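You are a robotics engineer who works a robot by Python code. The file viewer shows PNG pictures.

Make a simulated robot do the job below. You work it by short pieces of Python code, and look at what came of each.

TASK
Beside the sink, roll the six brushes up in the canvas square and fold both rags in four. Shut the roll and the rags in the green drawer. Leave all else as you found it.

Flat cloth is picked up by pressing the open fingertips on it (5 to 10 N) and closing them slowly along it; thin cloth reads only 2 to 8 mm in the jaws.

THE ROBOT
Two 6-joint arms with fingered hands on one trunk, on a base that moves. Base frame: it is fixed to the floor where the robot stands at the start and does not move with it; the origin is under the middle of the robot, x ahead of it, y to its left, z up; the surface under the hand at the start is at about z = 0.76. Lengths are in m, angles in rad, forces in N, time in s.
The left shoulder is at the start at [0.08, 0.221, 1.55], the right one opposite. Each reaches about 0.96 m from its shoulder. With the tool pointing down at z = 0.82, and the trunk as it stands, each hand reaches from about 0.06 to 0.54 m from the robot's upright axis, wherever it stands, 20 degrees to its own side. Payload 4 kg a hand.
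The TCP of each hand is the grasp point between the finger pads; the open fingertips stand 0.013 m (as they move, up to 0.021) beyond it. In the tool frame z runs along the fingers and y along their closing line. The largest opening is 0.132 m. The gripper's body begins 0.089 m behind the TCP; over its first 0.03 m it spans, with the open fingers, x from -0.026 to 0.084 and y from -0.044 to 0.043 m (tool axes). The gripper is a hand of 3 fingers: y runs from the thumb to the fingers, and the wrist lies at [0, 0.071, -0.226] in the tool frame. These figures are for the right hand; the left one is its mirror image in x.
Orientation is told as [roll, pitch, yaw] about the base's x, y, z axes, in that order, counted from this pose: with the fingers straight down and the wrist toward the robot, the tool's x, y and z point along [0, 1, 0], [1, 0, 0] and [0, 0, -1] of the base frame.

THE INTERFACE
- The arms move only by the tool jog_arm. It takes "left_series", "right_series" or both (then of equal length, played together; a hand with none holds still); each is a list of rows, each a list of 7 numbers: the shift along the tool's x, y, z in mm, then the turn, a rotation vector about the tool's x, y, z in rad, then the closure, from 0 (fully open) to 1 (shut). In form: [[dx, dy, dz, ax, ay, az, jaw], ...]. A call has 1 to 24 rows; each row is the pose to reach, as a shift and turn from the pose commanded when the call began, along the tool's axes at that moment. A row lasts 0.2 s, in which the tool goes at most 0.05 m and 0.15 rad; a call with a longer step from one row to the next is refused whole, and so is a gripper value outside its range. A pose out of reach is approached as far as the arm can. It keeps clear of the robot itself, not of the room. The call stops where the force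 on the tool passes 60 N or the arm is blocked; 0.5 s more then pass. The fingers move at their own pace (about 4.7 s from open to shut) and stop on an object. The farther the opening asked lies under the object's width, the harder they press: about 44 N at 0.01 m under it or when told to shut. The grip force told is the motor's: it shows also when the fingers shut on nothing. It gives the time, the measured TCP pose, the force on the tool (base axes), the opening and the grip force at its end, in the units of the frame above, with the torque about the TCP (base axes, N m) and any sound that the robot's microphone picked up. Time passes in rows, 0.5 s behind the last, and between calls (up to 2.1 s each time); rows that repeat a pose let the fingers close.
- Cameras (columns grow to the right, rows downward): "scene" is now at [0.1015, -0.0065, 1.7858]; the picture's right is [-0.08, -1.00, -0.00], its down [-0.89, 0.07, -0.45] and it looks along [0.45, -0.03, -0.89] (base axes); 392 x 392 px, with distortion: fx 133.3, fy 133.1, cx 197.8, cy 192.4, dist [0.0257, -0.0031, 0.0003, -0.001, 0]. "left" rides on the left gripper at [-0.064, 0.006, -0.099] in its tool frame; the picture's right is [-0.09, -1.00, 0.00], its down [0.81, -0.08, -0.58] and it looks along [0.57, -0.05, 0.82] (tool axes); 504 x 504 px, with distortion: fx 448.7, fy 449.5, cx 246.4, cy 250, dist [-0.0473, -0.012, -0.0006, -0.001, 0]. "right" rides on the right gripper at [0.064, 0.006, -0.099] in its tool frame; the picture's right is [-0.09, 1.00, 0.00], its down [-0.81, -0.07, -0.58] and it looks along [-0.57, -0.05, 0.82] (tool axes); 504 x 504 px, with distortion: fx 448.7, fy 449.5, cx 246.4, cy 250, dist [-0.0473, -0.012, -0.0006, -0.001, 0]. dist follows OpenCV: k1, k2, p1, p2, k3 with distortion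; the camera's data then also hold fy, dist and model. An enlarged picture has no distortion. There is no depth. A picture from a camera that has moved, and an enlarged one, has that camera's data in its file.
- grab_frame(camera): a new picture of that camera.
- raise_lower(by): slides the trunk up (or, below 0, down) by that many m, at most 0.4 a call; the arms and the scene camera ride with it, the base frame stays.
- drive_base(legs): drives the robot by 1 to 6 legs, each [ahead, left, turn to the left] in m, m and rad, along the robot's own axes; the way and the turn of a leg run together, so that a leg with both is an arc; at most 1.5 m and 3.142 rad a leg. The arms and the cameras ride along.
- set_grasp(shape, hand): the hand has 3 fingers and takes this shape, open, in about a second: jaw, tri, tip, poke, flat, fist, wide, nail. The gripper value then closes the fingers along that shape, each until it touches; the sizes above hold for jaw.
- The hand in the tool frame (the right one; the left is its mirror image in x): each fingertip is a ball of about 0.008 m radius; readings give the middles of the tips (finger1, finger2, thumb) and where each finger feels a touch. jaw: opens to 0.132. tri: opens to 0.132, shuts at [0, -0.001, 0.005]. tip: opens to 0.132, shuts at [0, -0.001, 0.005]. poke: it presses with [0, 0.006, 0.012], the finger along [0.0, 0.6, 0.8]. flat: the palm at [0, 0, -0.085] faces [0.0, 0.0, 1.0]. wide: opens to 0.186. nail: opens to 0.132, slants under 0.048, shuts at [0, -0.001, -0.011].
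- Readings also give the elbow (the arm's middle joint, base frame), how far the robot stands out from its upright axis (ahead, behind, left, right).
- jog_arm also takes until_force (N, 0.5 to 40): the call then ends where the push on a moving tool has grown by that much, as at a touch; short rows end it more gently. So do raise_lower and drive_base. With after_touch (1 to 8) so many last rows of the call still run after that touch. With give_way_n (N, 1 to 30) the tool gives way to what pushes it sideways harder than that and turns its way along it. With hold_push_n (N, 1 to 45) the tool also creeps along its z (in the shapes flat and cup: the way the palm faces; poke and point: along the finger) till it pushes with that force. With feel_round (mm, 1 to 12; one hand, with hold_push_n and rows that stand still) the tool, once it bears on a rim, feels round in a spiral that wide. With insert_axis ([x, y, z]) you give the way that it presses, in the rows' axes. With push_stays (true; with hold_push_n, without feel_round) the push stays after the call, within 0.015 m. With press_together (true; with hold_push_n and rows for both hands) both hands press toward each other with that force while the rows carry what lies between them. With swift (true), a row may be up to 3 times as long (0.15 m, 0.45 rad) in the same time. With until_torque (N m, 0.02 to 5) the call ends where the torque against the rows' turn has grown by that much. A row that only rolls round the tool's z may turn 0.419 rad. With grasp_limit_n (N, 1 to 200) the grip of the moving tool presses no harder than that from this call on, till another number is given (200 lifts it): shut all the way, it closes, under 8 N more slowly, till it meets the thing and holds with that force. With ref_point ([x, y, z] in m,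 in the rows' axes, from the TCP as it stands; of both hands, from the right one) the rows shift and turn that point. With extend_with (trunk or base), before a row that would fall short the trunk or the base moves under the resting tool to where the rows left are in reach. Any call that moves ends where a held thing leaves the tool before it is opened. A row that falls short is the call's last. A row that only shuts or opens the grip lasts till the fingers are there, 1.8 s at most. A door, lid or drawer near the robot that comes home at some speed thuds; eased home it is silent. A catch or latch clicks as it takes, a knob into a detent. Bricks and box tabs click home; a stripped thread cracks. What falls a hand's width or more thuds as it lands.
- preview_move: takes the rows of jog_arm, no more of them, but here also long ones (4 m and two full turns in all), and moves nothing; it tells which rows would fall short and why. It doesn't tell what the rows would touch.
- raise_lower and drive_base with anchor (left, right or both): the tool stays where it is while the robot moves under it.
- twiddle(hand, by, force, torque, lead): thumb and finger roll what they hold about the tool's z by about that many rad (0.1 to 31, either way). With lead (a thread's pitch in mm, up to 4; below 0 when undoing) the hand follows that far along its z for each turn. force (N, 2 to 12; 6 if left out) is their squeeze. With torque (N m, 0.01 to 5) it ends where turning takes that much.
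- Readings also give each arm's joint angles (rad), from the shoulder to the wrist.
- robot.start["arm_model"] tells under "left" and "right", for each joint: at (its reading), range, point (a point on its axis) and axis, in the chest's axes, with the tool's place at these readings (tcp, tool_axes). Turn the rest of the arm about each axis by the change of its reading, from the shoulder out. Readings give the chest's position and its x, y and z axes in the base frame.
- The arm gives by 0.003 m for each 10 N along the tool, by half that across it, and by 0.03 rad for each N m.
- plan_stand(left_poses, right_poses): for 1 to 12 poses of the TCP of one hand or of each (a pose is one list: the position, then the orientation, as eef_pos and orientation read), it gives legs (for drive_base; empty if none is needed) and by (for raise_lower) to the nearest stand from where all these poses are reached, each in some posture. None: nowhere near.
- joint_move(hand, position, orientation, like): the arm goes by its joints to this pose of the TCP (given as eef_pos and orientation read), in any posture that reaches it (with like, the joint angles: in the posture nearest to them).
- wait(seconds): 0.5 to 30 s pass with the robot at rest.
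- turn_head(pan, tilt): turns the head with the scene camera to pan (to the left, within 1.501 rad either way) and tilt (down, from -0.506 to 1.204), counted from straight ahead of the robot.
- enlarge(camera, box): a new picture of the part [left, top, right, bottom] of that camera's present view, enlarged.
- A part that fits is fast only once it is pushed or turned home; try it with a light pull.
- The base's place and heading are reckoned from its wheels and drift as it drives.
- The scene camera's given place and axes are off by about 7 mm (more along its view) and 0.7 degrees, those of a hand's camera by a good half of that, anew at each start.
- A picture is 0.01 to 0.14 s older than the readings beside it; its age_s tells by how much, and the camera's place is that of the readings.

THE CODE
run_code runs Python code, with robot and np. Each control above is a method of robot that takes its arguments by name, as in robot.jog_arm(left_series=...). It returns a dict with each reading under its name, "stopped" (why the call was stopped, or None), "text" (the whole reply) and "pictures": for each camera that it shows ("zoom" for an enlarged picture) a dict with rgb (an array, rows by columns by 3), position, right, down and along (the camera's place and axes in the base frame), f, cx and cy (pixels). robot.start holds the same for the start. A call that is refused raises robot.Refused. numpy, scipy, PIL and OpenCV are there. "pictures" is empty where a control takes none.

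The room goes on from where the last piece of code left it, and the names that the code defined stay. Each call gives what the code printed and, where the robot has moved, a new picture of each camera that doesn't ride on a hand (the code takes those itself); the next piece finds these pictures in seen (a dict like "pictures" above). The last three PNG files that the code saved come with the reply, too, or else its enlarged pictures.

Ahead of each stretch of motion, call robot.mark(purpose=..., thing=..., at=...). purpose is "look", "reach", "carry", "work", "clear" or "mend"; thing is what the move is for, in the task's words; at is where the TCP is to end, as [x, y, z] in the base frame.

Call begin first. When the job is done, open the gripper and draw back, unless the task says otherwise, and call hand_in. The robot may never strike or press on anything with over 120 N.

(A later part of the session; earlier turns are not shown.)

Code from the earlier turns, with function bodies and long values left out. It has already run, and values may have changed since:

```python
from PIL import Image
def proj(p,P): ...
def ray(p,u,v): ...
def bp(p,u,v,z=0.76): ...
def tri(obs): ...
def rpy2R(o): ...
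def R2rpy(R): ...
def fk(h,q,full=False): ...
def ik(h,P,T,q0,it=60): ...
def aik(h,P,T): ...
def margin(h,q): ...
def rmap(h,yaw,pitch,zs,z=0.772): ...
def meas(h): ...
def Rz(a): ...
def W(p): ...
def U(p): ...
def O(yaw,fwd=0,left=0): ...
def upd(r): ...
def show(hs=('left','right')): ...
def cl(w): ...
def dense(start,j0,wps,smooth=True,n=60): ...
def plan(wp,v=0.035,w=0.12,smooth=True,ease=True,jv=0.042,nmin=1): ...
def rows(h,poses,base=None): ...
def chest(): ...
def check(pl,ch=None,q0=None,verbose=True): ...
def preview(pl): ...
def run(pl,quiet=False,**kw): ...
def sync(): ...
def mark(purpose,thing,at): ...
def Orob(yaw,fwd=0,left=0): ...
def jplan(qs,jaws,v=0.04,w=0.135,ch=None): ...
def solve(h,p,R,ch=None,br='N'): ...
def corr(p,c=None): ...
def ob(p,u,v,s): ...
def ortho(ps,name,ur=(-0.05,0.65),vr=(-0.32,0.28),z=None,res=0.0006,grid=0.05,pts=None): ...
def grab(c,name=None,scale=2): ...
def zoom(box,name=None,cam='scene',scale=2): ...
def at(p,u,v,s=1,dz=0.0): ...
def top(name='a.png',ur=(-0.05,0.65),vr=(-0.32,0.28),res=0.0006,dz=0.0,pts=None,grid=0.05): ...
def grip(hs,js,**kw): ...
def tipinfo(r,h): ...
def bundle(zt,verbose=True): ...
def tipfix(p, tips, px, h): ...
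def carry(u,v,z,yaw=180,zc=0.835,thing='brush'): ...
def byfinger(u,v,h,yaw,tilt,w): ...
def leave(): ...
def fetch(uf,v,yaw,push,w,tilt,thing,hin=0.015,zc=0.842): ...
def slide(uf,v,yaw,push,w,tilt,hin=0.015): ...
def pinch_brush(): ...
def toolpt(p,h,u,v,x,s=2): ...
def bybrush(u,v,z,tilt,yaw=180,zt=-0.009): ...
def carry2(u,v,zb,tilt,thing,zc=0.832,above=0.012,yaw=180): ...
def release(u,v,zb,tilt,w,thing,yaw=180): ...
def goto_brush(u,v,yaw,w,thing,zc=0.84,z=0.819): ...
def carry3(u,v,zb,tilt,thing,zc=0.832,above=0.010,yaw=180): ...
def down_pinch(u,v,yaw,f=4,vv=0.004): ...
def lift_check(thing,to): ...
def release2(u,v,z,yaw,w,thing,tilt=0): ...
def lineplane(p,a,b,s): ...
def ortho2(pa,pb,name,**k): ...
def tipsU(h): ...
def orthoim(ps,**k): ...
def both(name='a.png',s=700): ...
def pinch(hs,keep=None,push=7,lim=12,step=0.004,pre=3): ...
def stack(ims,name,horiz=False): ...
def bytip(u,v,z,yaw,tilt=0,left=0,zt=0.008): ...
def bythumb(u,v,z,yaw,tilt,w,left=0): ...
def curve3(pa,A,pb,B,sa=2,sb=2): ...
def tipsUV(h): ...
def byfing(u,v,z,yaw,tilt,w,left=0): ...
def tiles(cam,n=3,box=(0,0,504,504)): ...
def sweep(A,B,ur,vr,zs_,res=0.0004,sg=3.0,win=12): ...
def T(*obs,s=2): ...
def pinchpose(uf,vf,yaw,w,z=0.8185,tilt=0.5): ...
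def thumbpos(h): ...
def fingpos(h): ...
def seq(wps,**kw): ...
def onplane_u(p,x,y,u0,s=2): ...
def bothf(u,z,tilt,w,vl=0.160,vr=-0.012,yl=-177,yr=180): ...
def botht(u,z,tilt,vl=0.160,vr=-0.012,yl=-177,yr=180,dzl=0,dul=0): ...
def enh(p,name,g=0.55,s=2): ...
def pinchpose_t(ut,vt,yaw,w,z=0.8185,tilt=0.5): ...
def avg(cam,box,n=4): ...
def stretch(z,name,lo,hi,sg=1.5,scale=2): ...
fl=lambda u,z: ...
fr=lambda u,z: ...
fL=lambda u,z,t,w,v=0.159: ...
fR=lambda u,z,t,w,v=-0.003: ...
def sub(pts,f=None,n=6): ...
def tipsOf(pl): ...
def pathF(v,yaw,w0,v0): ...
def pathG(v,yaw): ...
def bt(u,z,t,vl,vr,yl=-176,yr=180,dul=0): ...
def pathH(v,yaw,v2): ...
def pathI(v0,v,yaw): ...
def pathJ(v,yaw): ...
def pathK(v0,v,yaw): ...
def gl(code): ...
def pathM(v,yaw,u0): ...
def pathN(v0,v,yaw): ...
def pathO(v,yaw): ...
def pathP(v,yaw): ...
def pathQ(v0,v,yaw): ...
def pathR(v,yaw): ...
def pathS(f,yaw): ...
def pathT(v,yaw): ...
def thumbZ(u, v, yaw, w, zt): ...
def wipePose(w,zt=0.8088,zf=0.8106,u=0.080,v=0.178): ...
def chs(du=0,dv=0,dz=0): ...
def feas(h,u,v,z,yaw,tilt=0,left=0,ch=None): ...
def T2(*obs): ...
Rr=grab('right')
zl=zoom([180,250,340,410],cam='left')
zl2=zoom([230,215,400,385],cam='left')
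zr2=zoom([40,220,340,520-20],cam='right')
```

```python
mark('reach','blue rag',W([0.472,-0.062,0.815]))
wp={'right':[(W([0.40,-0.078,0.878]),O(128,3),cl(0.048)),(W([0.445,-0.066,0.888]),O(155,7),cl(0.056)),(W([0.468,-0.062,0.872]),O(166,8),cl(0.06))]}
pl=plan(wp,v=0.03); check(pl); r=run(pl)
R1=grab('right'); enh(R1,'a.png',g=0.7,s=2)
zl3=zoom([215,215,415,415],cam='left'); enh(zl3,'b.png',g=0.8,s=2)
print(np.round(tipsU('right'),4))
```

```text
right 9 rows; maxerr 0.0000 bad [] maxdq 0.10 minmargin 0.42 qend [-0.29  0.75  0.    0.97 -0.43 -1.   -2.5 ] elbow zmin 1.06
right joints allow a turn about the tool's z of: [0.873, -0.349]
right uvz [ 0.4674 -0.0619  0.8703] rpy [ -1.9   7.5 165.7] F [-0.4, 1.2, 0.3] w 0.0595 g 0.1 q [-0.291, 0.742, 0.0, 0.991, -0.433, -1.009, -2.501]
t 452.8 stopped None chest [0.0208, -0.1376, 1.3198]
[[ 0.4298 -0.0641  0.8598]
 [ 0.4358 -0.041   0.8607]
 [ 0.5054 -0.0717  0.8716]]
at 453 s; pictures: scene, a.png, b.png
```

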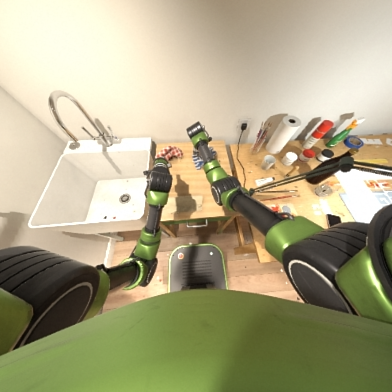

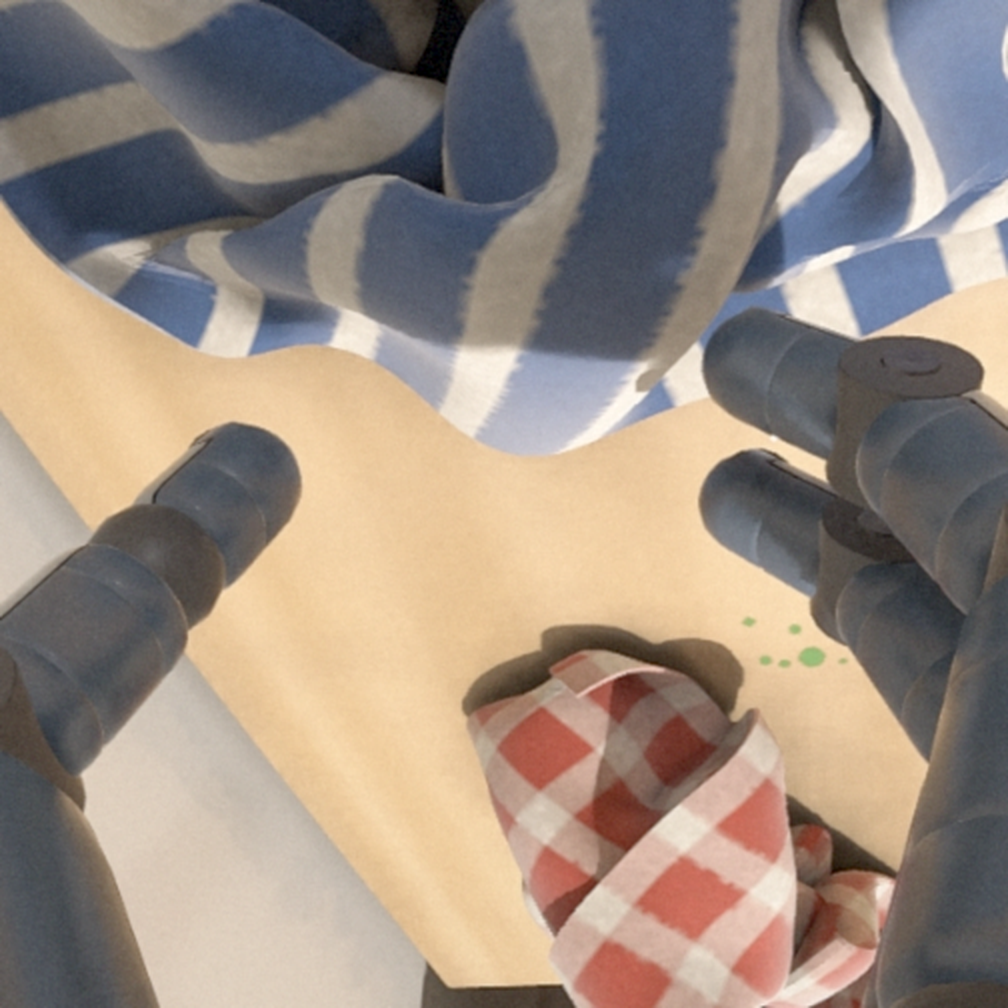

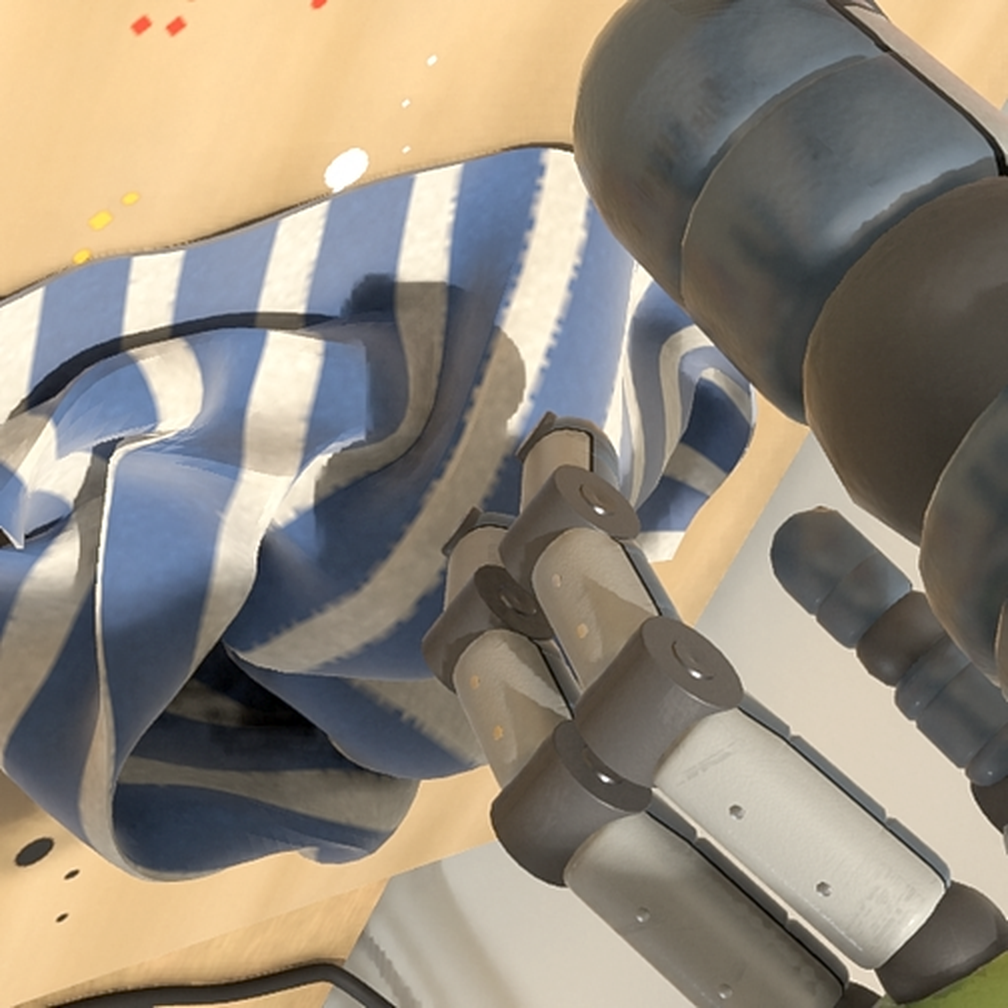

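```python
print('s5 near'); curve3(zr2,[(893,452),(800,436),(720,405),(600,335),(500,260)],R1,[(600,440),(650,390),(700,340),(745,260),(772,180),(782,90),(785,0)])
print('s5 far'); curve3(zr2,[(790,517),(700,497),(600,452),(500,390),(420,325)],R1,[(562,452),(635,375),(665,310),(700,230),(722,150),(738,60),(742,0)])
print('s6 near'); curve3(zr2,[(640,610),(520,590),(430,550),(350,490)],R1,[(477,437),(520,360),(545,290),(575,220),(598,140),(600,60),(592,0)])
ortho(R1,'a.png',ur=(0.40,0.56),vr=(-0.16,0.0),z=0.82,res=0.00018,grid=0.01,pts=tipsU('right'))
```

```text
s5 near
(893, 452) [([0.4655, -0.0229, 0.8059], [601.0, 439.0], np.float64(0.2)), ([0.4653, -0.0231, 0.8061], [602.0, 438.0], np.float64(0.2))]
(800, 436) [([0.4453, -0.0476, 0.8282], [666.0, 374.0], np.float64(0.1))]
(720, 405) [([0.4333, -0.063, 0.8388], [718.0, 308.0], np.float64(0.4))]
(600, 335) [([0.423, -0.0808, 0.8438], [768.0, 193.0], np.float64(0.2))]
(500, 260) [([0.4185, -0.0935, 0.8415], [782.0, 89.0], np.float64(0.1))]
s5 far
(790, 517) [([0.459, -0.0435, 0.8295], [599.0, 413.0], np.float64(0.2))]
(700, 497) [([0.4452, -0.0612, 0.8425], [648.0, 346.0], np.float64(0.2))]
(600, 452) [([0.4356, -0.0764, 0.8484], [688.0, 258.0], np.float64(0.2))]
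(500, 390) [([0.4283, -0.0897, 0.8502], [720.0, 157.0], np.float64(0.1))]
(420, 325) [([0.4239, -0.0997, 0.8484], [737.0, 66.0], np.float64(0.2))]
s6 near
(640, 610) [([0.4695, -0.0607, 0.8414], [509.0, 380.0], np.float64(0.2))]
(520, 590) [([0.4558, -0.0794, 0.8531], [545.0, 290.0], np.float64(0.2))]
(430, 550) [([0.4467, -0.0915, 0.8577], [580.0, 204.0], np.float64(0.2))]
(350, 490) [([0.4412, -0.1017, 0.8569], [599.0, 111.0], np.float64(0.3))]
at 453 s; pictures: a.png
```

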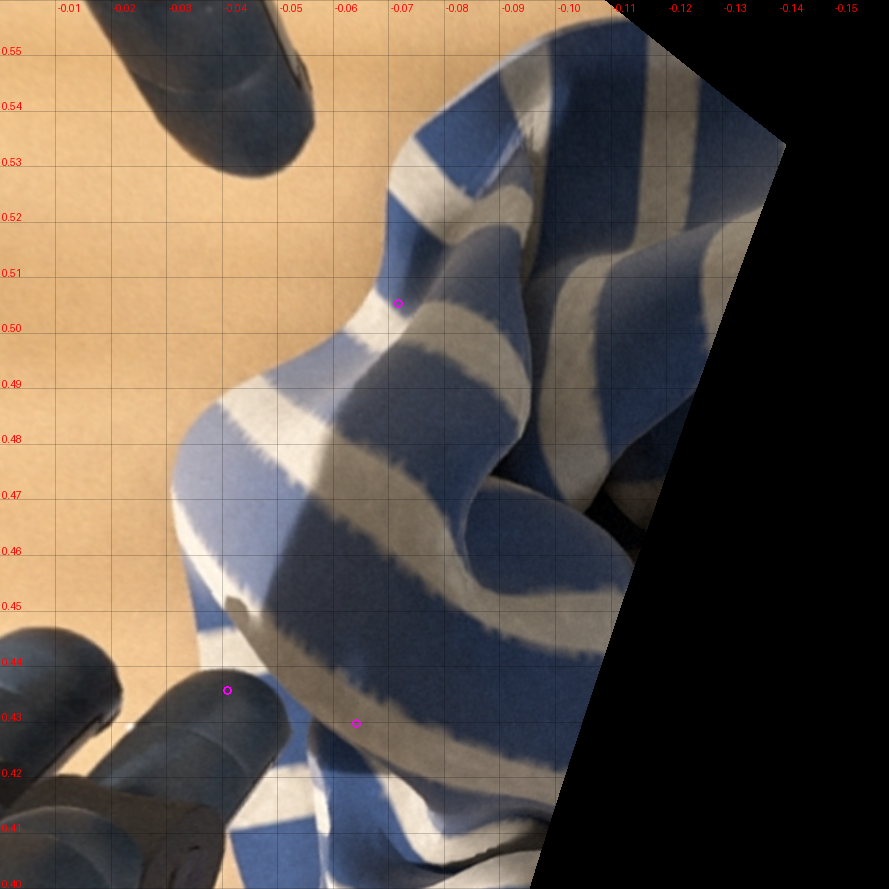

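```python
pH=(W([0.468,-0.055,0.8185]),O(165,1),cl(0.068))
wp={'right':[(W([0.468,-0.055,0.853]),O(165,3),cl(0.068)),pH]}
pl=plan(wp,v=0.02); check(pl); r=run(pl,quiet=True)
r=grip('right',[cl(0.04),cl(0.015),1.0,1.0],grasp_limit_n=12); tipinfo(r,'right')
L,Rr=both('a.png')
```

```text
right 5 rows; maxerr 0.0001 bad [] maxdq 0.11 minmargin 0.49 qend [-0.29  0.92  0.    0.53 -0.46 -0.86 -2.4 ] elbow zmin 1.08
right joints allow a turn about the tool's z of: [0.175, -0.349]
right joints allow a turn about the tool's z of: [0.175, -0.349]
right uvz [ 0.4675 -0.0554  0.8175] rpy [  0.    1.  164.8] F [0.1, 1.0, -0.2] w 0.0157 g 11.5 q [-0.293, 0.892, 0.0, 0.585, -0.461, -0.89, -2.403]
t 456.7 stopped None chest [0.021, -0.1374, 1.3198]
right tips z-ZT [0.0145, 0.0158, 0.0174] tool [[0.0127, 0.0107, 0.0028], [-0.0128, 0.0085, 0.0016], [0.0003, -0.0083, 0.0002]] touch None meanF [0.02, 0.96, 0.0]
at 457 s; pictures: scene, a.png
```

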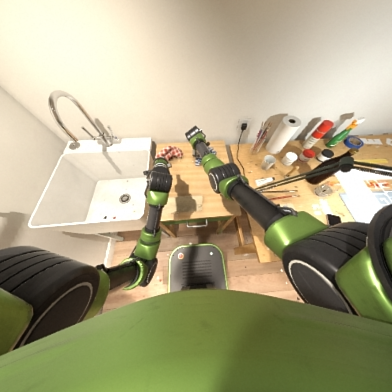

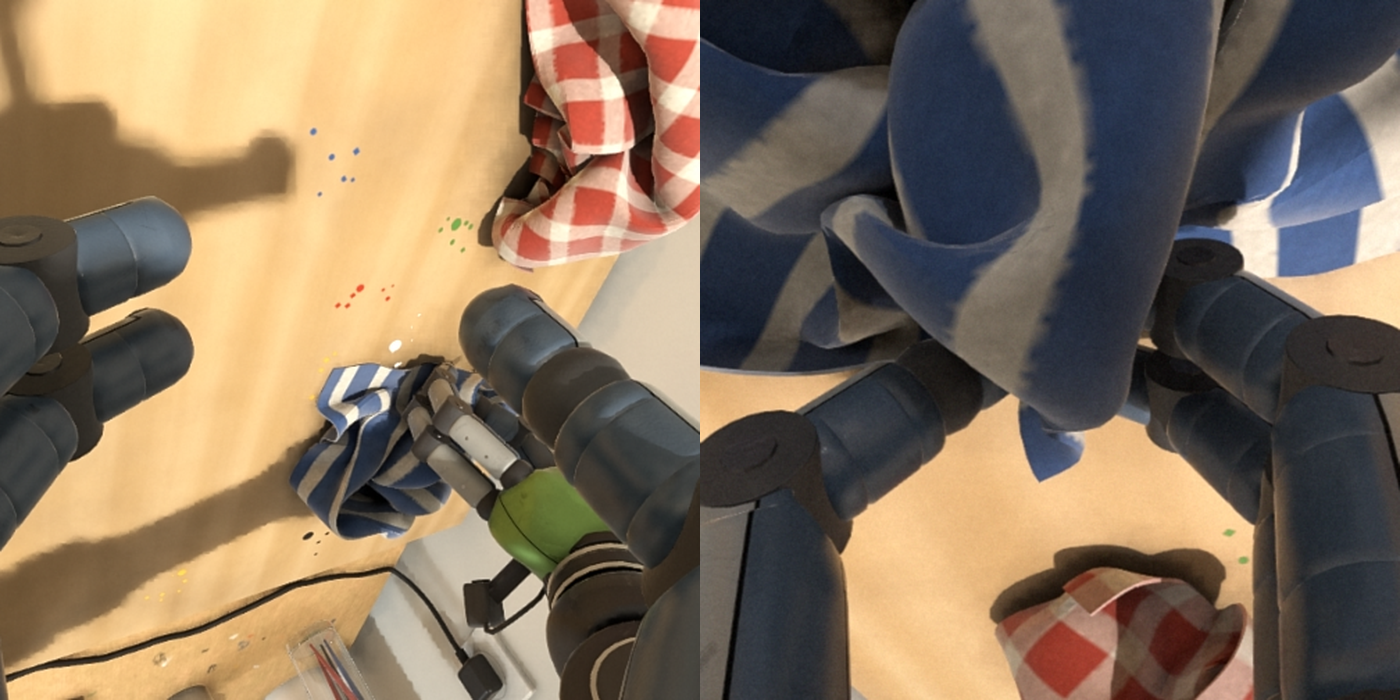

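```python
mark('carry','blue rag',W([0.33,-0.08,1.06]))
wp={'right':[(W([0.455,-0.058,0.88]),O(165,6),1.0),(W([0.39,-0.07,0.99]),O(166,16),1.0),(W([0.33,-0.08,1.06]),O(167,22),1.0)]}
pl=plan(wp,v=0.03); check(pl); r=run(pl)
L=grab('left','a.png'); zs=zoom([165,110,245,190],'b.png')
for lf in (-30,-45,-60,-75):
    print(lf,[((y,t),feas('left',0.32,-0.04,0.92,y,t,lf)) for y in (160,180,200) for t in (0,25)])
```

```text
right 11 rows; maxerr 0.0001 bad [] maxdq 0.22 minmargin 0.28 qend [-0.36  0.46  0.    2.01 -0.46 -1.46 -2.72] elbow zmin 1.00
right joints allow a turn about the tool's z of: [1.047, -0.175]
right uvz [ 0.3299 -0.0801  1.0596] rpy [ -5.   21.1 165.9] F [-1.0, 1.9, 0.1] w 0.0054 g 12.1 q [-0.37, 0.459, 0.0, 2.012, -0.468, -1.477, -2.724]
t 459.9 stopped None chest [0.0203, -0.1376, 1.3198]
-30 [((160, 0), (-0.04, 0.99)), ((160, 25), (-0.11, 0.96)), ((180, 0), (0.37, 0.99)), ((180, 25), (0.47, 0.96)), ((200, 0), (0.63, 1.0)), ((200, 25), (0.74, 0.96))]
-45 [((160, 0), (-0.11, 0.98)), ((160, 25), (0.07, 0.95)), ((180, 0), (0.35, 0.98)), ((180, 25), (0.37, 0.95)), ((200, 0), (0.73, 0.99)), ((200, 25), (0.75, 0.95))]
-60 [((160, 0), (-0.01, 0.97)), ((160, 25), (0.48, 0.95)), ((180, 0), (0.25, 0.97)), ((180, 25), (0.08, 0.95)), ((200, 0), (0.69, 0.98)), ((200, 25), (0.77, 0.95))]
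-75 [((160, 0), (0.22, 0.97)), ((160, 25), (0.86, 0.95)), ((180, 0), (0.07, 0.97)), ((180, 25), (0.15, 0.95)), ((200, 0), (0.58, 0.97)), ((200, 25), (0.46, 0.95))]
at 461 s; pictures: scene, a.png, b.png
```

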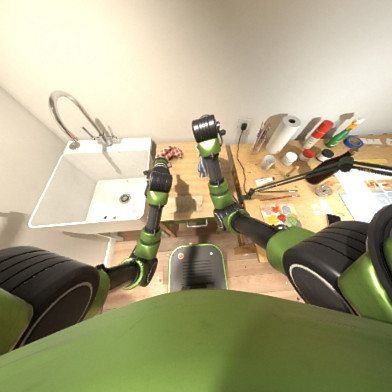

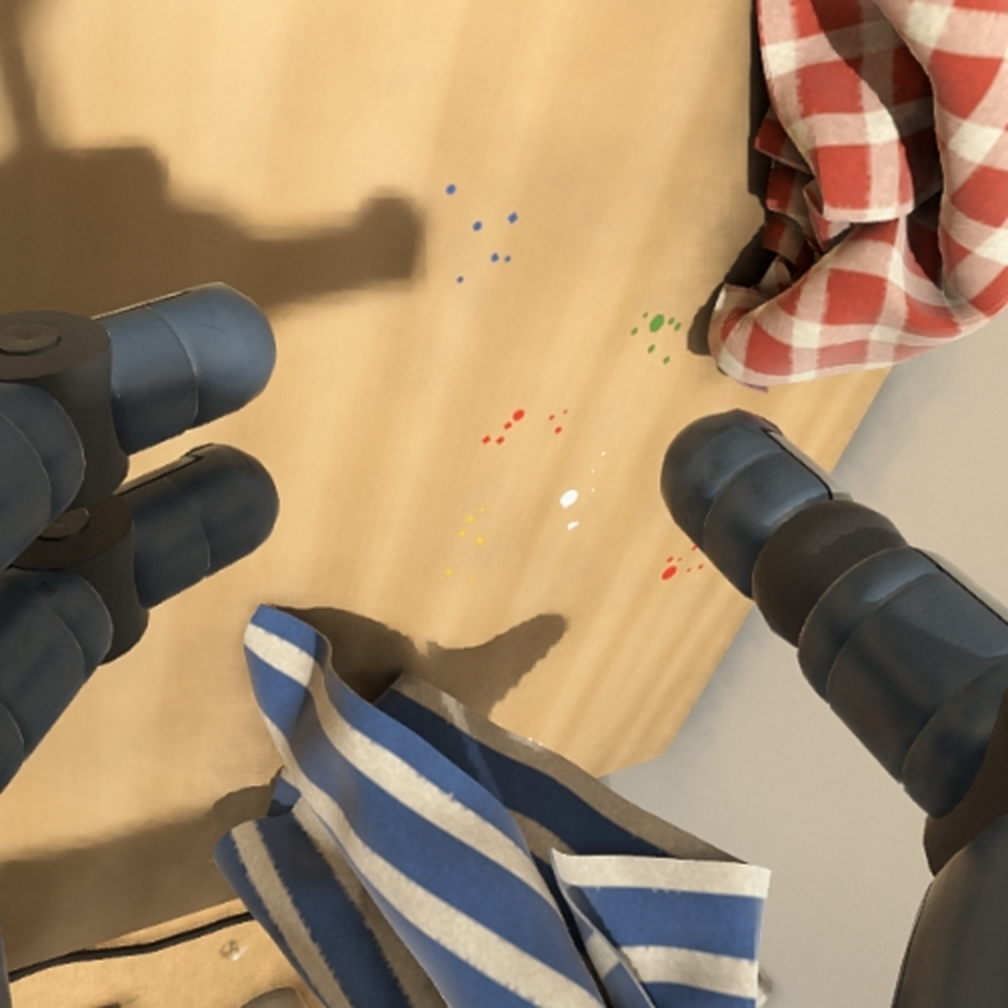

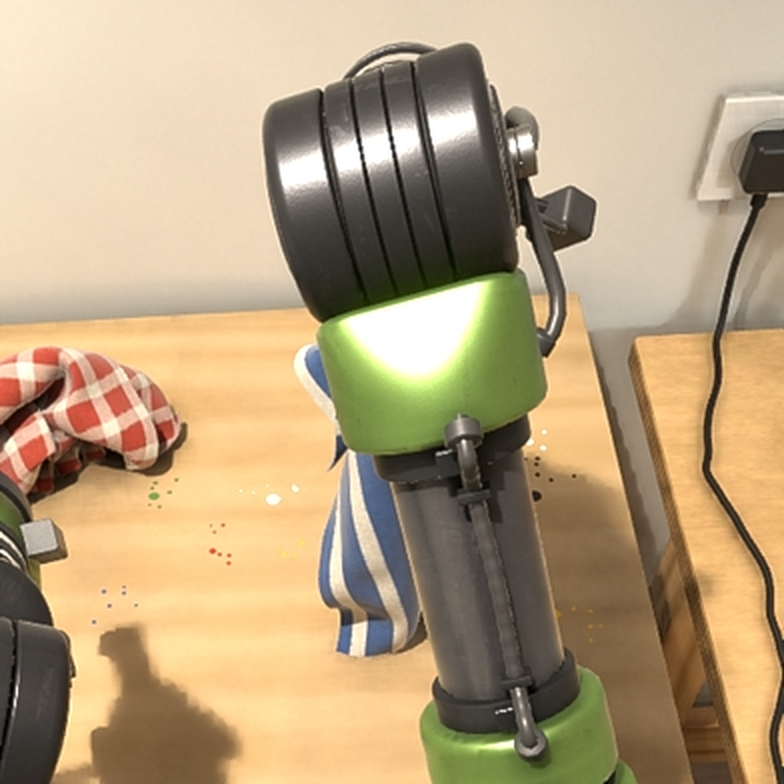

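```python
mark('reach','blue rag',W([0.32,-0.02,0.93]))
wp={'left':[(W([0.29,0.075,0.94]),O(192,8,-50),cl(0.055))]}
pl=plan(wp,v=0.03); check(pl); r=run(pl)
L1=grab('left'); Image.fromarray(L1['rgb'][::-1,::-1]).resize((1008,1008),Image.LANCZOS).save('a.png')
R1=grab('right','b.png')
```

```text
left 9 rows; maxerr 0.0000 bad [] maxdq 0.15 minmargin 0.31 qend [ 0.03  0.18  0.    1.88  0.55 -1.18 -2.59] elbow zmin 0.94
left joints allow a turn about the tool's z of: [0.175, -1.396]
left uvz [0.2908 0.0757 0.9387] rpy [  50.5   -2.4 -169.2] F [-1.4, -0.4, -0.8] w 0.0541 g 0.1 q [0.038, 0.178, 0.0, 1.887, 0.557, -1.182, -2.599]
t 462.9 stopped None chest [0.021, -0.1371, 1.3198]
at 463 s; pictures: scene, a.png, b.png
```

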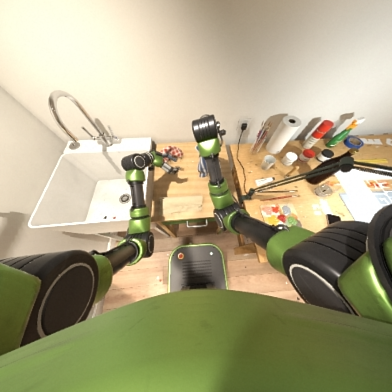

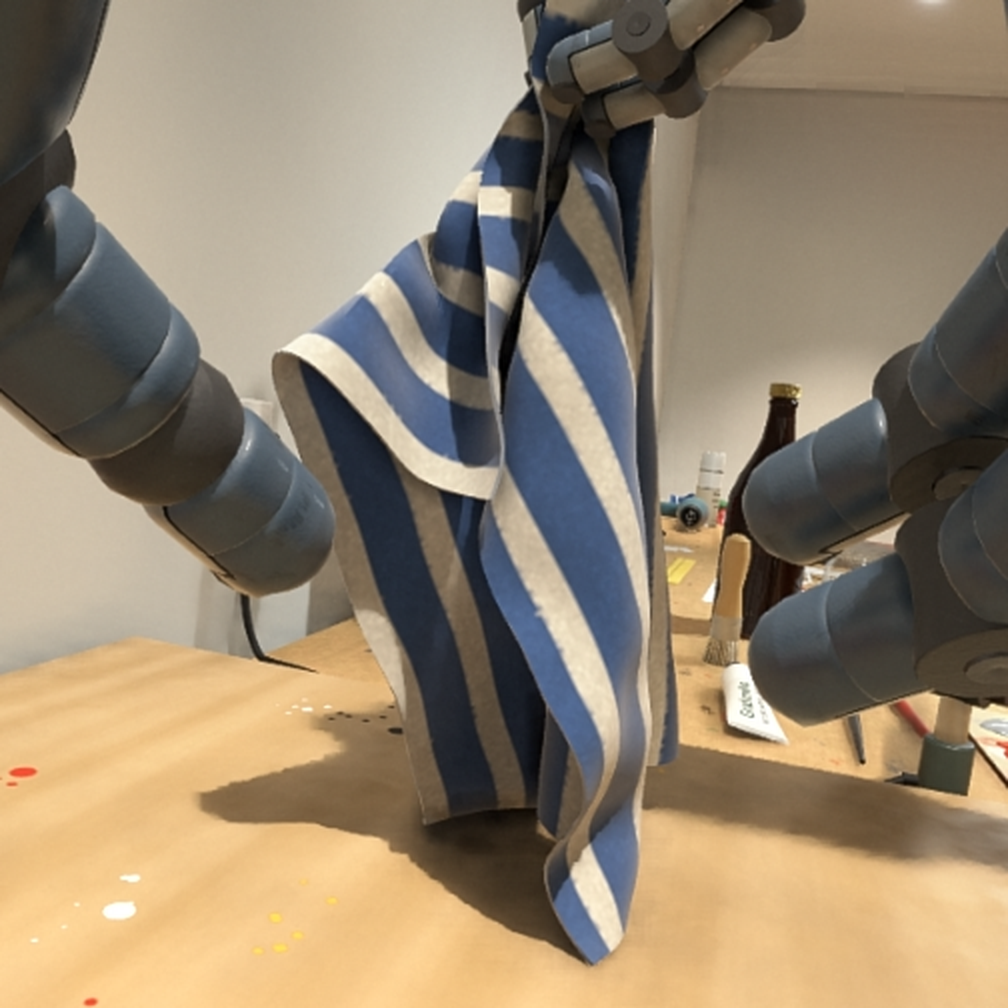

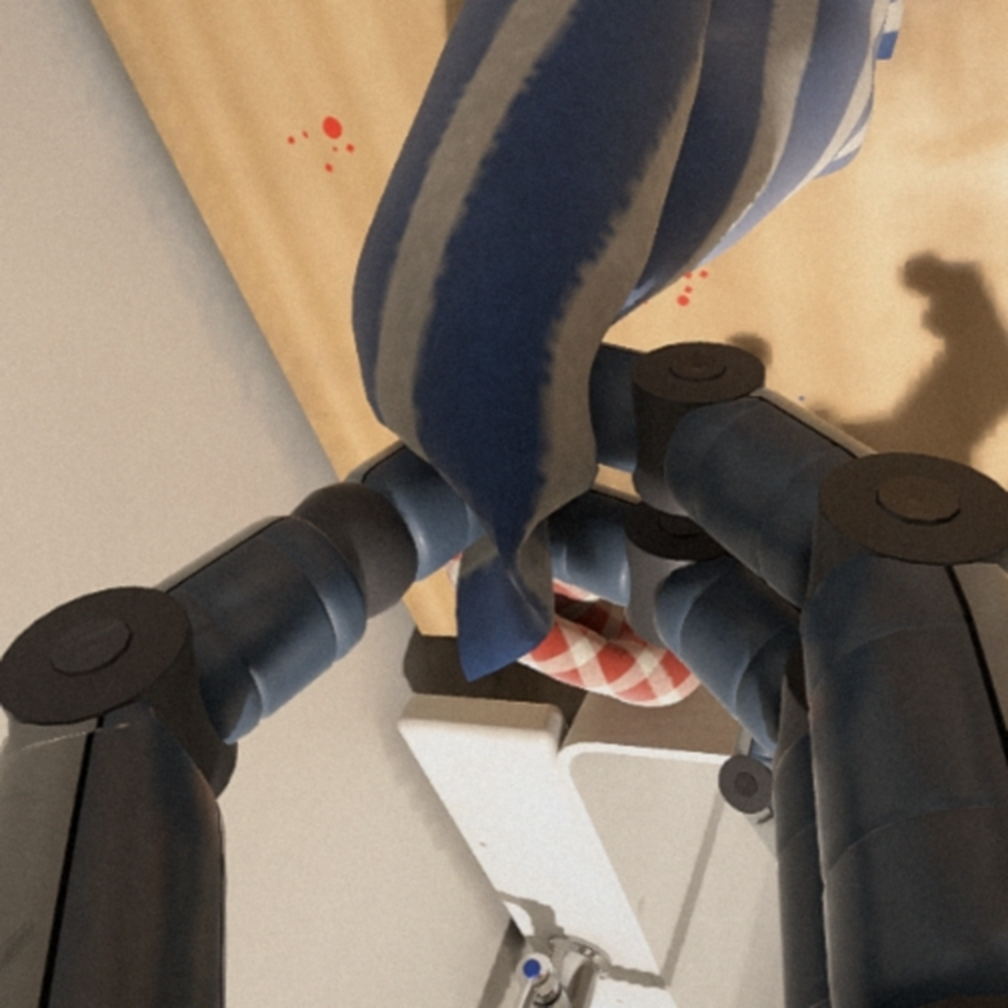

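```python
def fl(x,y): return (1007-x,1007-y)
print('B',T((L1,)+fl(490,497),(L,551,851)))
print('bulge',T((L1,)+fl(275,355),(L,769,869)))
print('D',T((L1,)+fl(595,965),(L,262,604)))
print('C',T((L1,)+fl(424,823),(L,403,674)))
zs=zoom([188,138,218,178],'a.png',scale=3)
zl=robot.enlarge(camera='left',box=[190,150,380,340])['pictures']['zoom']; zl['cam']='left'
Image.fromarray(zl['rgb'][::-1,::-1]).resize((1008,1008),Image.LANCZOS).save('b.png')
```

```text
B (array([ 0.3343, -0.0503,  0.9344]), [[1.9, 2.7], [-2.9, -1.1]])
bulge (array([ 0.4059, -0.0528,  0.9669]), [[1.6, 1.9], [-2.2, -0.4]])
D (array([ 0.2884, -0.0581,  0.8028]), [[0.6, 1.3], [-0.8, -0.6]])
C (array([ 0.3634, -0.1178,  0.8035]), [[0.2, 0.3], [-0.3, -0.1]])
at 463 s; pictures: a.png, b.png
```

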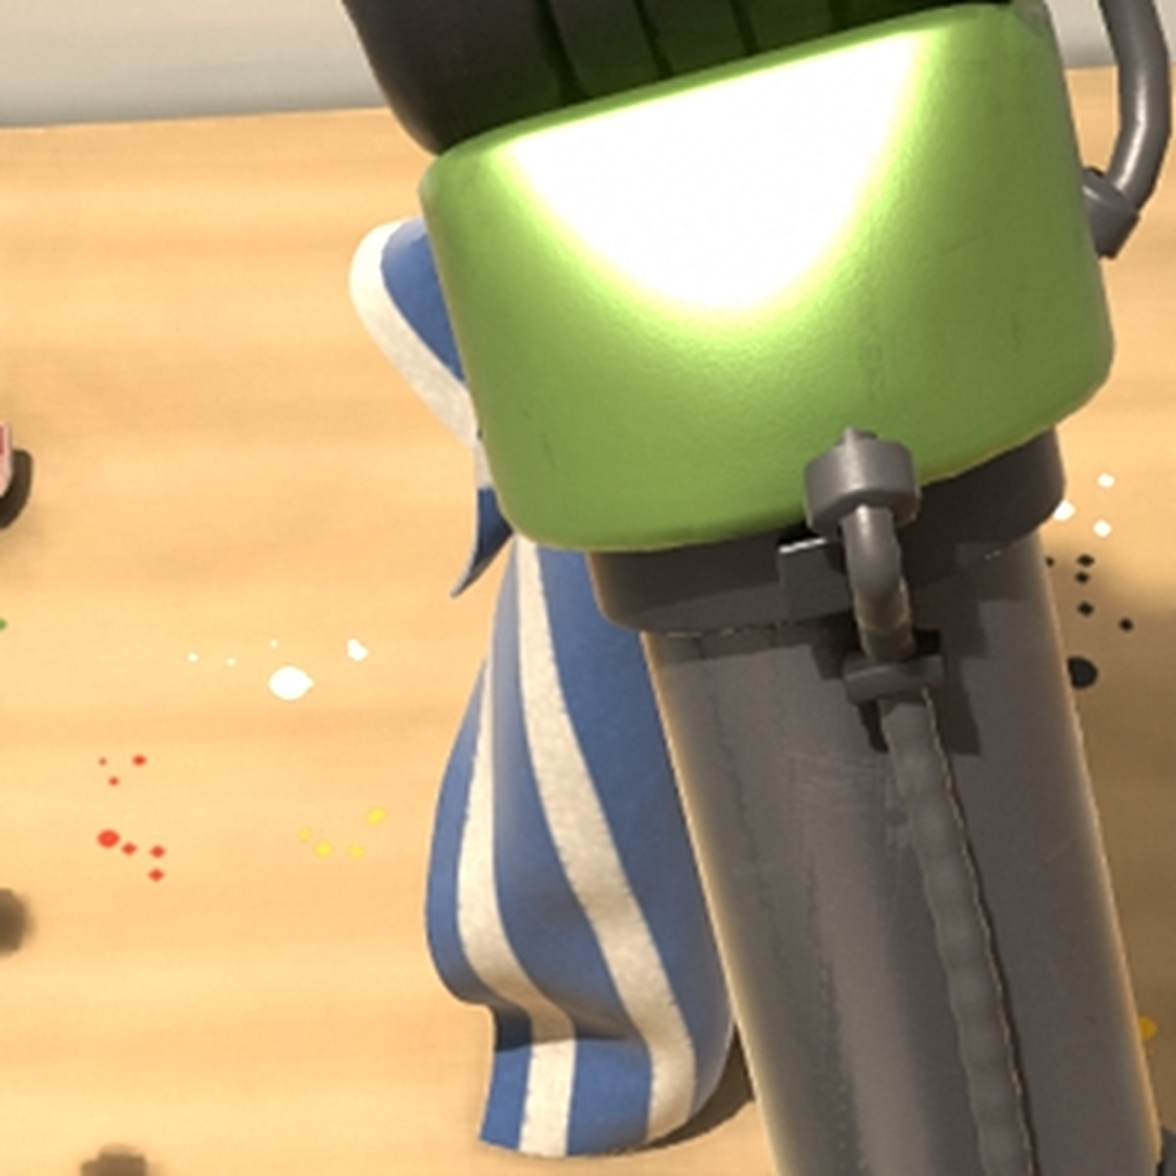

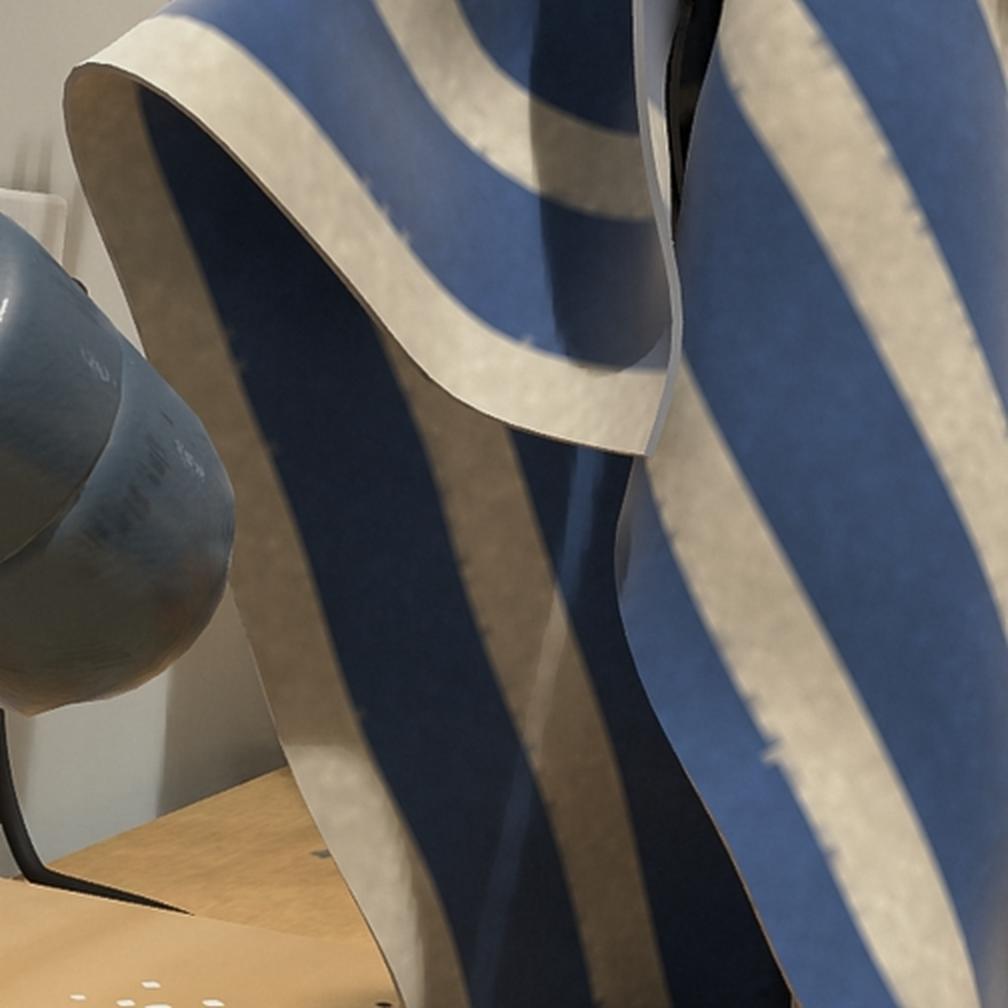

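```python
print('edge A-D (L1 vs scene)')
curve3(L1,[fl(483,560),fl(500,620),fl(545,700),fl(580,770),fl(547,880)],zs,[(515,540),(497,600),(487,660),(450,750),(430,840),(425,920),(445,985),(492,1005),(490,1060),(480,1140)],2,3)
print('stripe2 lower border'); 
curve3(L1,[fl(518,330),fl(550,400),fl(590,480),fl(630,590)],zs,[(520,545),(518,620),(525,720),(560,830),(600,920),(640,1010),(652,1080)],2,3)
print('edge B-C'); curve3(L1,[fl(460,492),fl(420,478),fl(380,435),fl(340,385),fl(300,355)],L,[(551,851),(600,853),(660,857),(720,862),(769,869)])
print('edge B-A'); curve3(L1,[fl(498,460),fl(500,410),fl(490,370),fl(484,320)],L,[(551,851),(553,865),(565,890),(580,925),(590,950),(612,1000)])
print('tip',[np.round(at(zs,452,597,3,dz),3).tolist() for dz in (0.12,0.134,0.15,0.17)])
print('B in zs',proj(corr(zs),W([0.3343,-0.0503,0.9344]))*3)
```

```text
edge A-D (L1 vs scene)
(524, 447) [([0.336, -0.061, 0.9136], [490.0, 642.0], np.float64(0.1))]
(507, 387) [([0.3271, -0.0542, 0.8986], [460.0, 726.0], np.float64(0.1))]
(462, 307) [([0.3099, -0.0465, 0.8806], [429.0, 848.0], np.float64(0.2))]
(427, 237) [([0.298, -0.0463, 0.8634], [432.0, 944.0], np.float64(0.1))]
(460, 127) [([0.3054, -0.0602, 0.8231], [491.0, 1021.0], np.float64(0.1))]
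stripe2 lower border
(489, 677) []
(457, 607) []
(417, 527) [([0.3082, -0.0641, 0.9406], [521.0, 660.0], np.float64(0.3)), ([0.3081, -0.0641, 0.9405], [521.0, 661.0], np.float64(0.3))]
(377, 417) [([0.2936, -0.0705, 0.9101], [556.0, 816.0], np.float64(0.2))]
edge B-C
(547, 515) [([0.345, -0.0603, 0.9323], [559.0, 851.0], np.float64(0.1)), ([0.345, -0.0602, 0.9324], [559.0, 851.0], np.float64(0.1))]
(587, 529) [([0.3599, -0.0661, 0.9344], [592.0, 853.0], np.float64(0.1)), ([0.3599, -0.066, 0.9345], [592.0, 853.0], np.float64(0.1))]
(627, 572) [([0.3702, -0.0565, 0.946], [645.0, 856.0], np.float64(0.0))]
(667, 622) [([0.3788, -0.0448, 0.9589], [703.0, 861.0], np.float64(0.1))]
(707, 652) [([0.392, -0.0444, 0.9661], [746.0, 866.0], np.float64(0.0))]
edge B-A
(509, 547) [([0.3309, -0.0468, 0.9436], [556.0, 871.0], np.float64(0.0))]
(507, 597) [([0.3348, -0.0567, 0.9572], [580.0, 924.0], np.float64(0.0))]
(517, 637) [([0.3457, -0.0788, 0.9693], [605.0, 983.0], np.float64(0.0))]
(523, 687) []
tip [[0.343, -0.054, 0.92], [0.331, -0.052, 0.934], [0.317, -0.051, 0.95], [0.3, -0.05, 0.97]]
B in zs [438.42394109 581.39180569]
at 463 s; pictures: none, as the robot has not moved
```

```python
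print([feas('right',0.335,-0.08,1.145,167,t) for t in (22,30,40)])
mark('carry','blue rag',W([0.335,-0.08,1.145]))
wp={'right':[(W([0.335,-0.08,1.145]),O(167,26),1.0)],'left':[(W([0.29,0.03,0.905]),O(186,4,-55),cl(0.05))]}
pl=plan(wp,v=0.018); check(pl); r=run(pl)
def flip(p,name,s=1008): Image.fromarray(p['rgb'][::-1,::-1]).resize((s,s),Image.LANCZOS).save(name)
L2=grab('left'); flip(L2,'a.png')
zs=zoom([186,136,226,176],'b.png',scale=3)
```

```text
[(0.19, 1.04), (0.22, 1.02), (0.29, 1.0)]
right 6 rows; maxerr 0.0001 bad [] maxdq 0.03 minmargin 0.21 qend [-0.37  0.6   0.    2.06 -0.47 -1.57 -2.8 ] elbow zmin 1.00
left 6 rows; maxerr 0.0001 bad [] maxdq 0.03 minmargin 0.29 qend [-0.03  0.18  0.    1.74  0.69 -1.04 -2.71] elbow zmin 0.96
min wrist dist 0.341
left joints allow a turn about the tool's z of: [0.175, -1.571] | right joints allow a turn about the tool's z of: [1.047, -0.175]
right uvz [ 0.3352 -0.0797  1.1442] rpy [ -6.1  24.9 165.5] F [-0.8, 1.8, -0.6] w 0.0054 g 12.2 q [-0.377, 0.604, 0.0, 2.061, -0.48, -1.585, -2.798]
left uvz [0.2908 0.0309 0.9035] rpy [  54.9   -1.7 -174.7] F [-1.0, -1.2, -0.3] w 0.0506 g 0.0 q [-0.023, 0.171, 0.0, 1.747, 0.686, -1.042, -2.709]
t 464.6 stopped None chest [0.0209, -0.1373, 1.3198]
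at 465 s; pictures: scene, a.png, b.png
```

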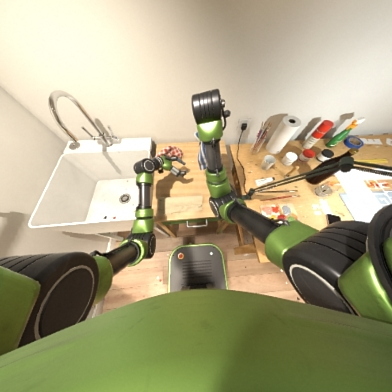

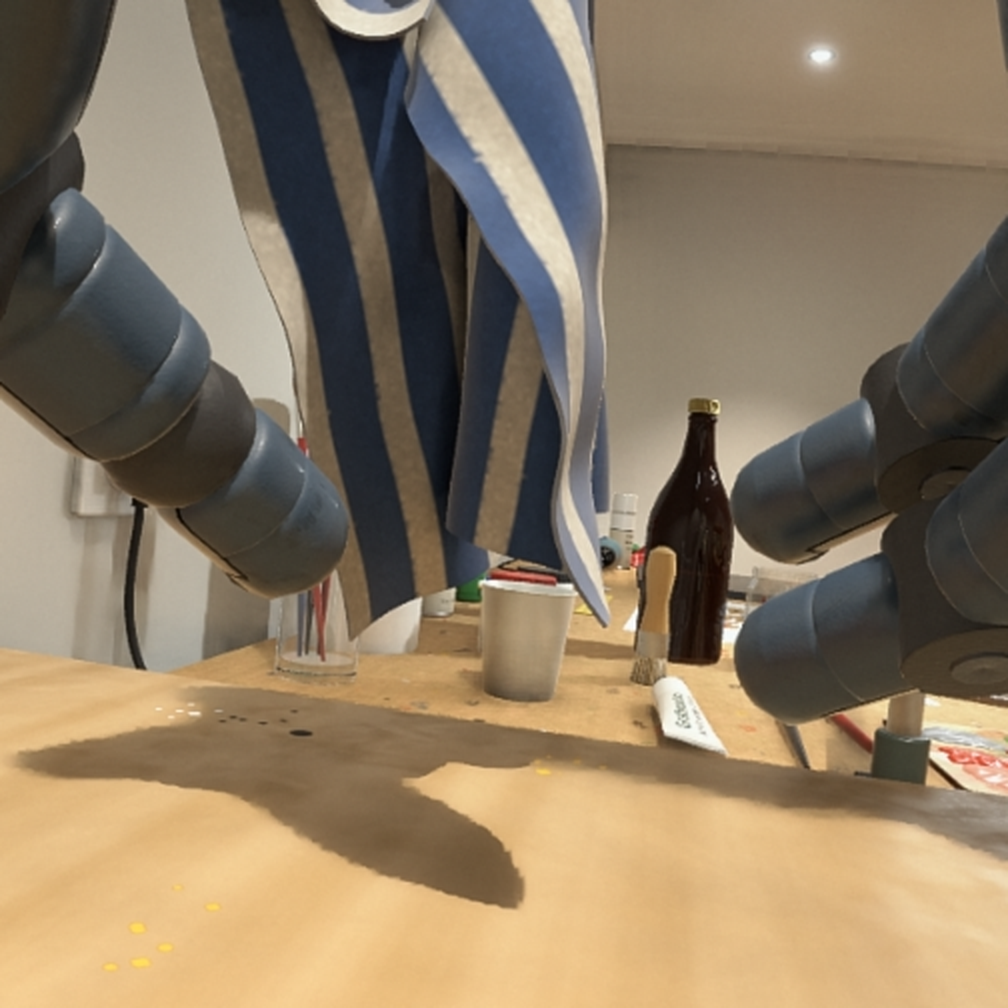

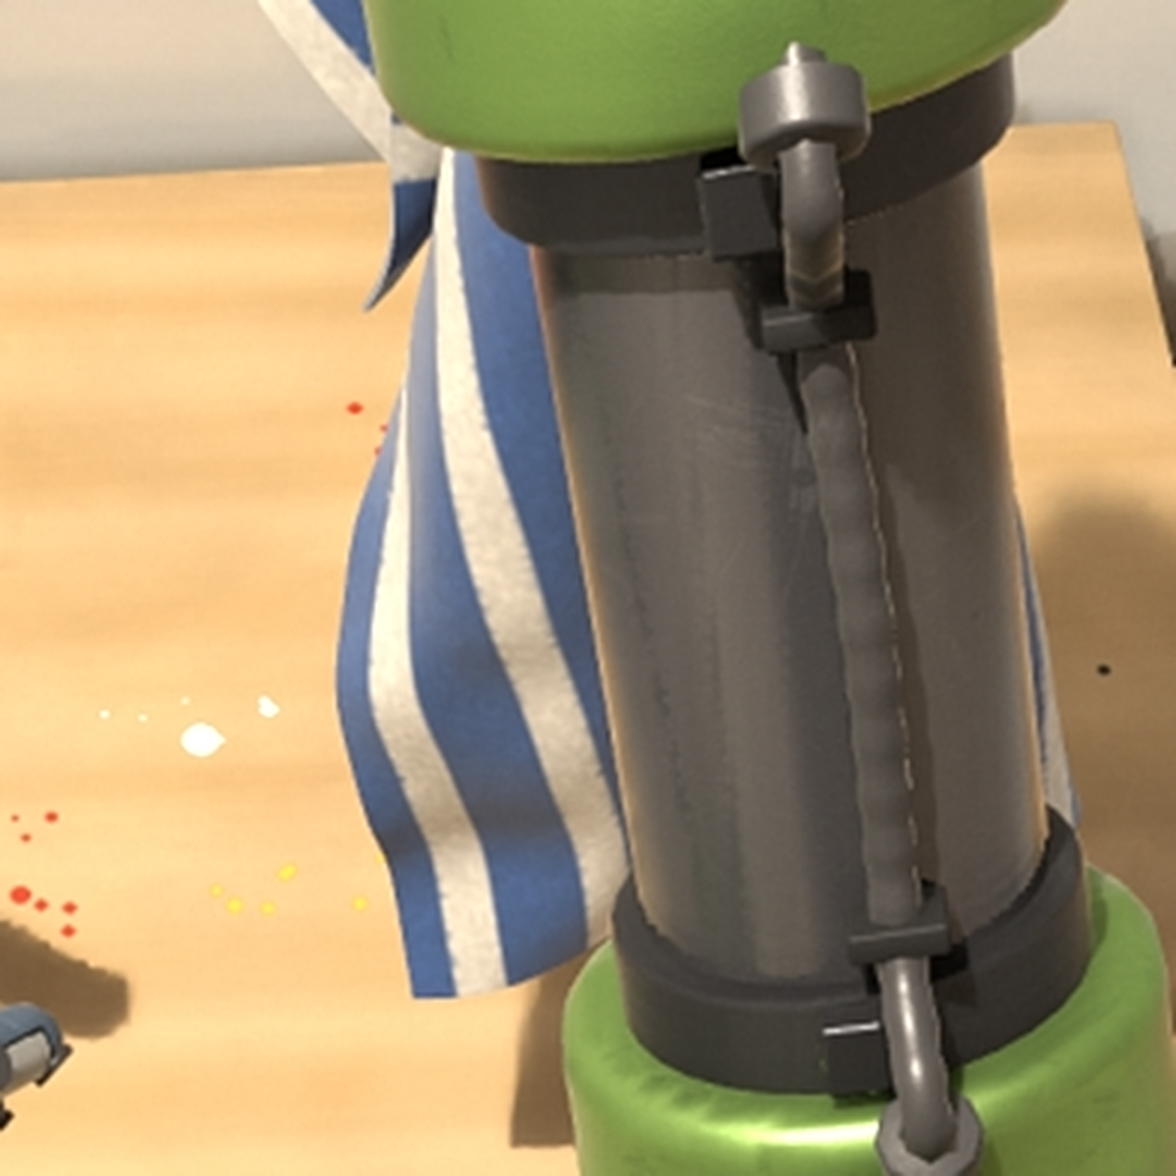

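```python
print('D',T2((L2,)+fl(606,627)+(2,),(zs,412,996,3)))
print('edge'); curve3(L2,[fl(585,595),fl(562,550),fl(553,510),fl(560,440),fl(545,360),fl(510,280)],zs,[(412,996),(403,930),(392,870),(360,790),(338,710),(340,620),(360,520),(400,390)],2,3)
print('bottom', [np.round(at(zs,x,y,3,0.08),4).tolist() for x,y in [(412,996),(450,995),(508,985),(585,948)]])
print(np.round(tipsU('left'),4))
```

```text
D (array([ 0.2843, -0.0593,  0.8819]), [[0.6, 0.6], [-0.1, 0.6]])
edge
(422, 412) [([0.2895, -0.0586, 0.8884], [407.0, 959.0], np.float64(0.1))]
(445, 457) [([0.2957, -0.0572, 0.898], [399.0, 906.0], np.float64(0.1))]
(454, 497) [([0.2985, -0.0558, 0.9068], [391.0, 869.0], np.float64(0.3))]
(447, 567) [([0.2983, -0.0518, 0.9224], [372.0, 821.0], np.float64(0.2))]
(462, 647) [([0.303, -0.0473, 0.9391], [349.0, 749.0], np.float64(0.2))]
(497, 727) [([0.3123, -0.0461, 0.9555], [339.0, 656.0], np.float64(0.1))]
bottom [[0.2862, -0.0595, 0.88], [0.2858, -0.0674, 0.88], [0.2874, -0.0796, 0.88], [0.2956, -0.0966, 0.88]]
[[0.2572 0.0294 0.8916]
 [0.2596 0.0174 0.9109]
 [0.3259 0.0301 0.9001]]
at 465 s; pictures: none, as the robot has not moved
```

```python
def ballpose(c,R,w): return (W(c)-R@np.array([0,0,0.0045]),R,cl(w))
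RD=O(196,0,-68); pD=ballpose([0.2955,-0.0725,0.899],RD,0.034)
mark('reach','blue rag',pD[0])
wp={'left':[(pD[0]-0.045*RD[:,2],RD,cl(0.036)),pD]}
pl=plan(wp,v=0.02); check(pl); r=run(pl)
L3=grab('left'); flip(L3,'a.png')
zs=zoom([186,146,216,176],'b.png',scale=3)
```

```text
left 7 rows; maxerr 0.0001 bad [] maxdq 0.08 minmargin 0.33 qend [-0.18  0.24  0.    1.56  0.71 -0.92 -2.41] elbow zmin 0.96
left joints allow a turn about the tool's z of: [0.349, -1.92]
left uvz [ 0.2959 -0.0677  0.8996] rpy [  67.5  -14.8 -173.9] F [-1.3, -1.4, -0.6] w 0.0352 g 0.0 q [-0.18, 0.229, 0.0, 1.567, 0.717, -0.916, -2.419]
t 467.2 stopped None chest [0.021, -0.1376, 1.3198]
at 467 s; pictures: scene, a.png, b.png
```

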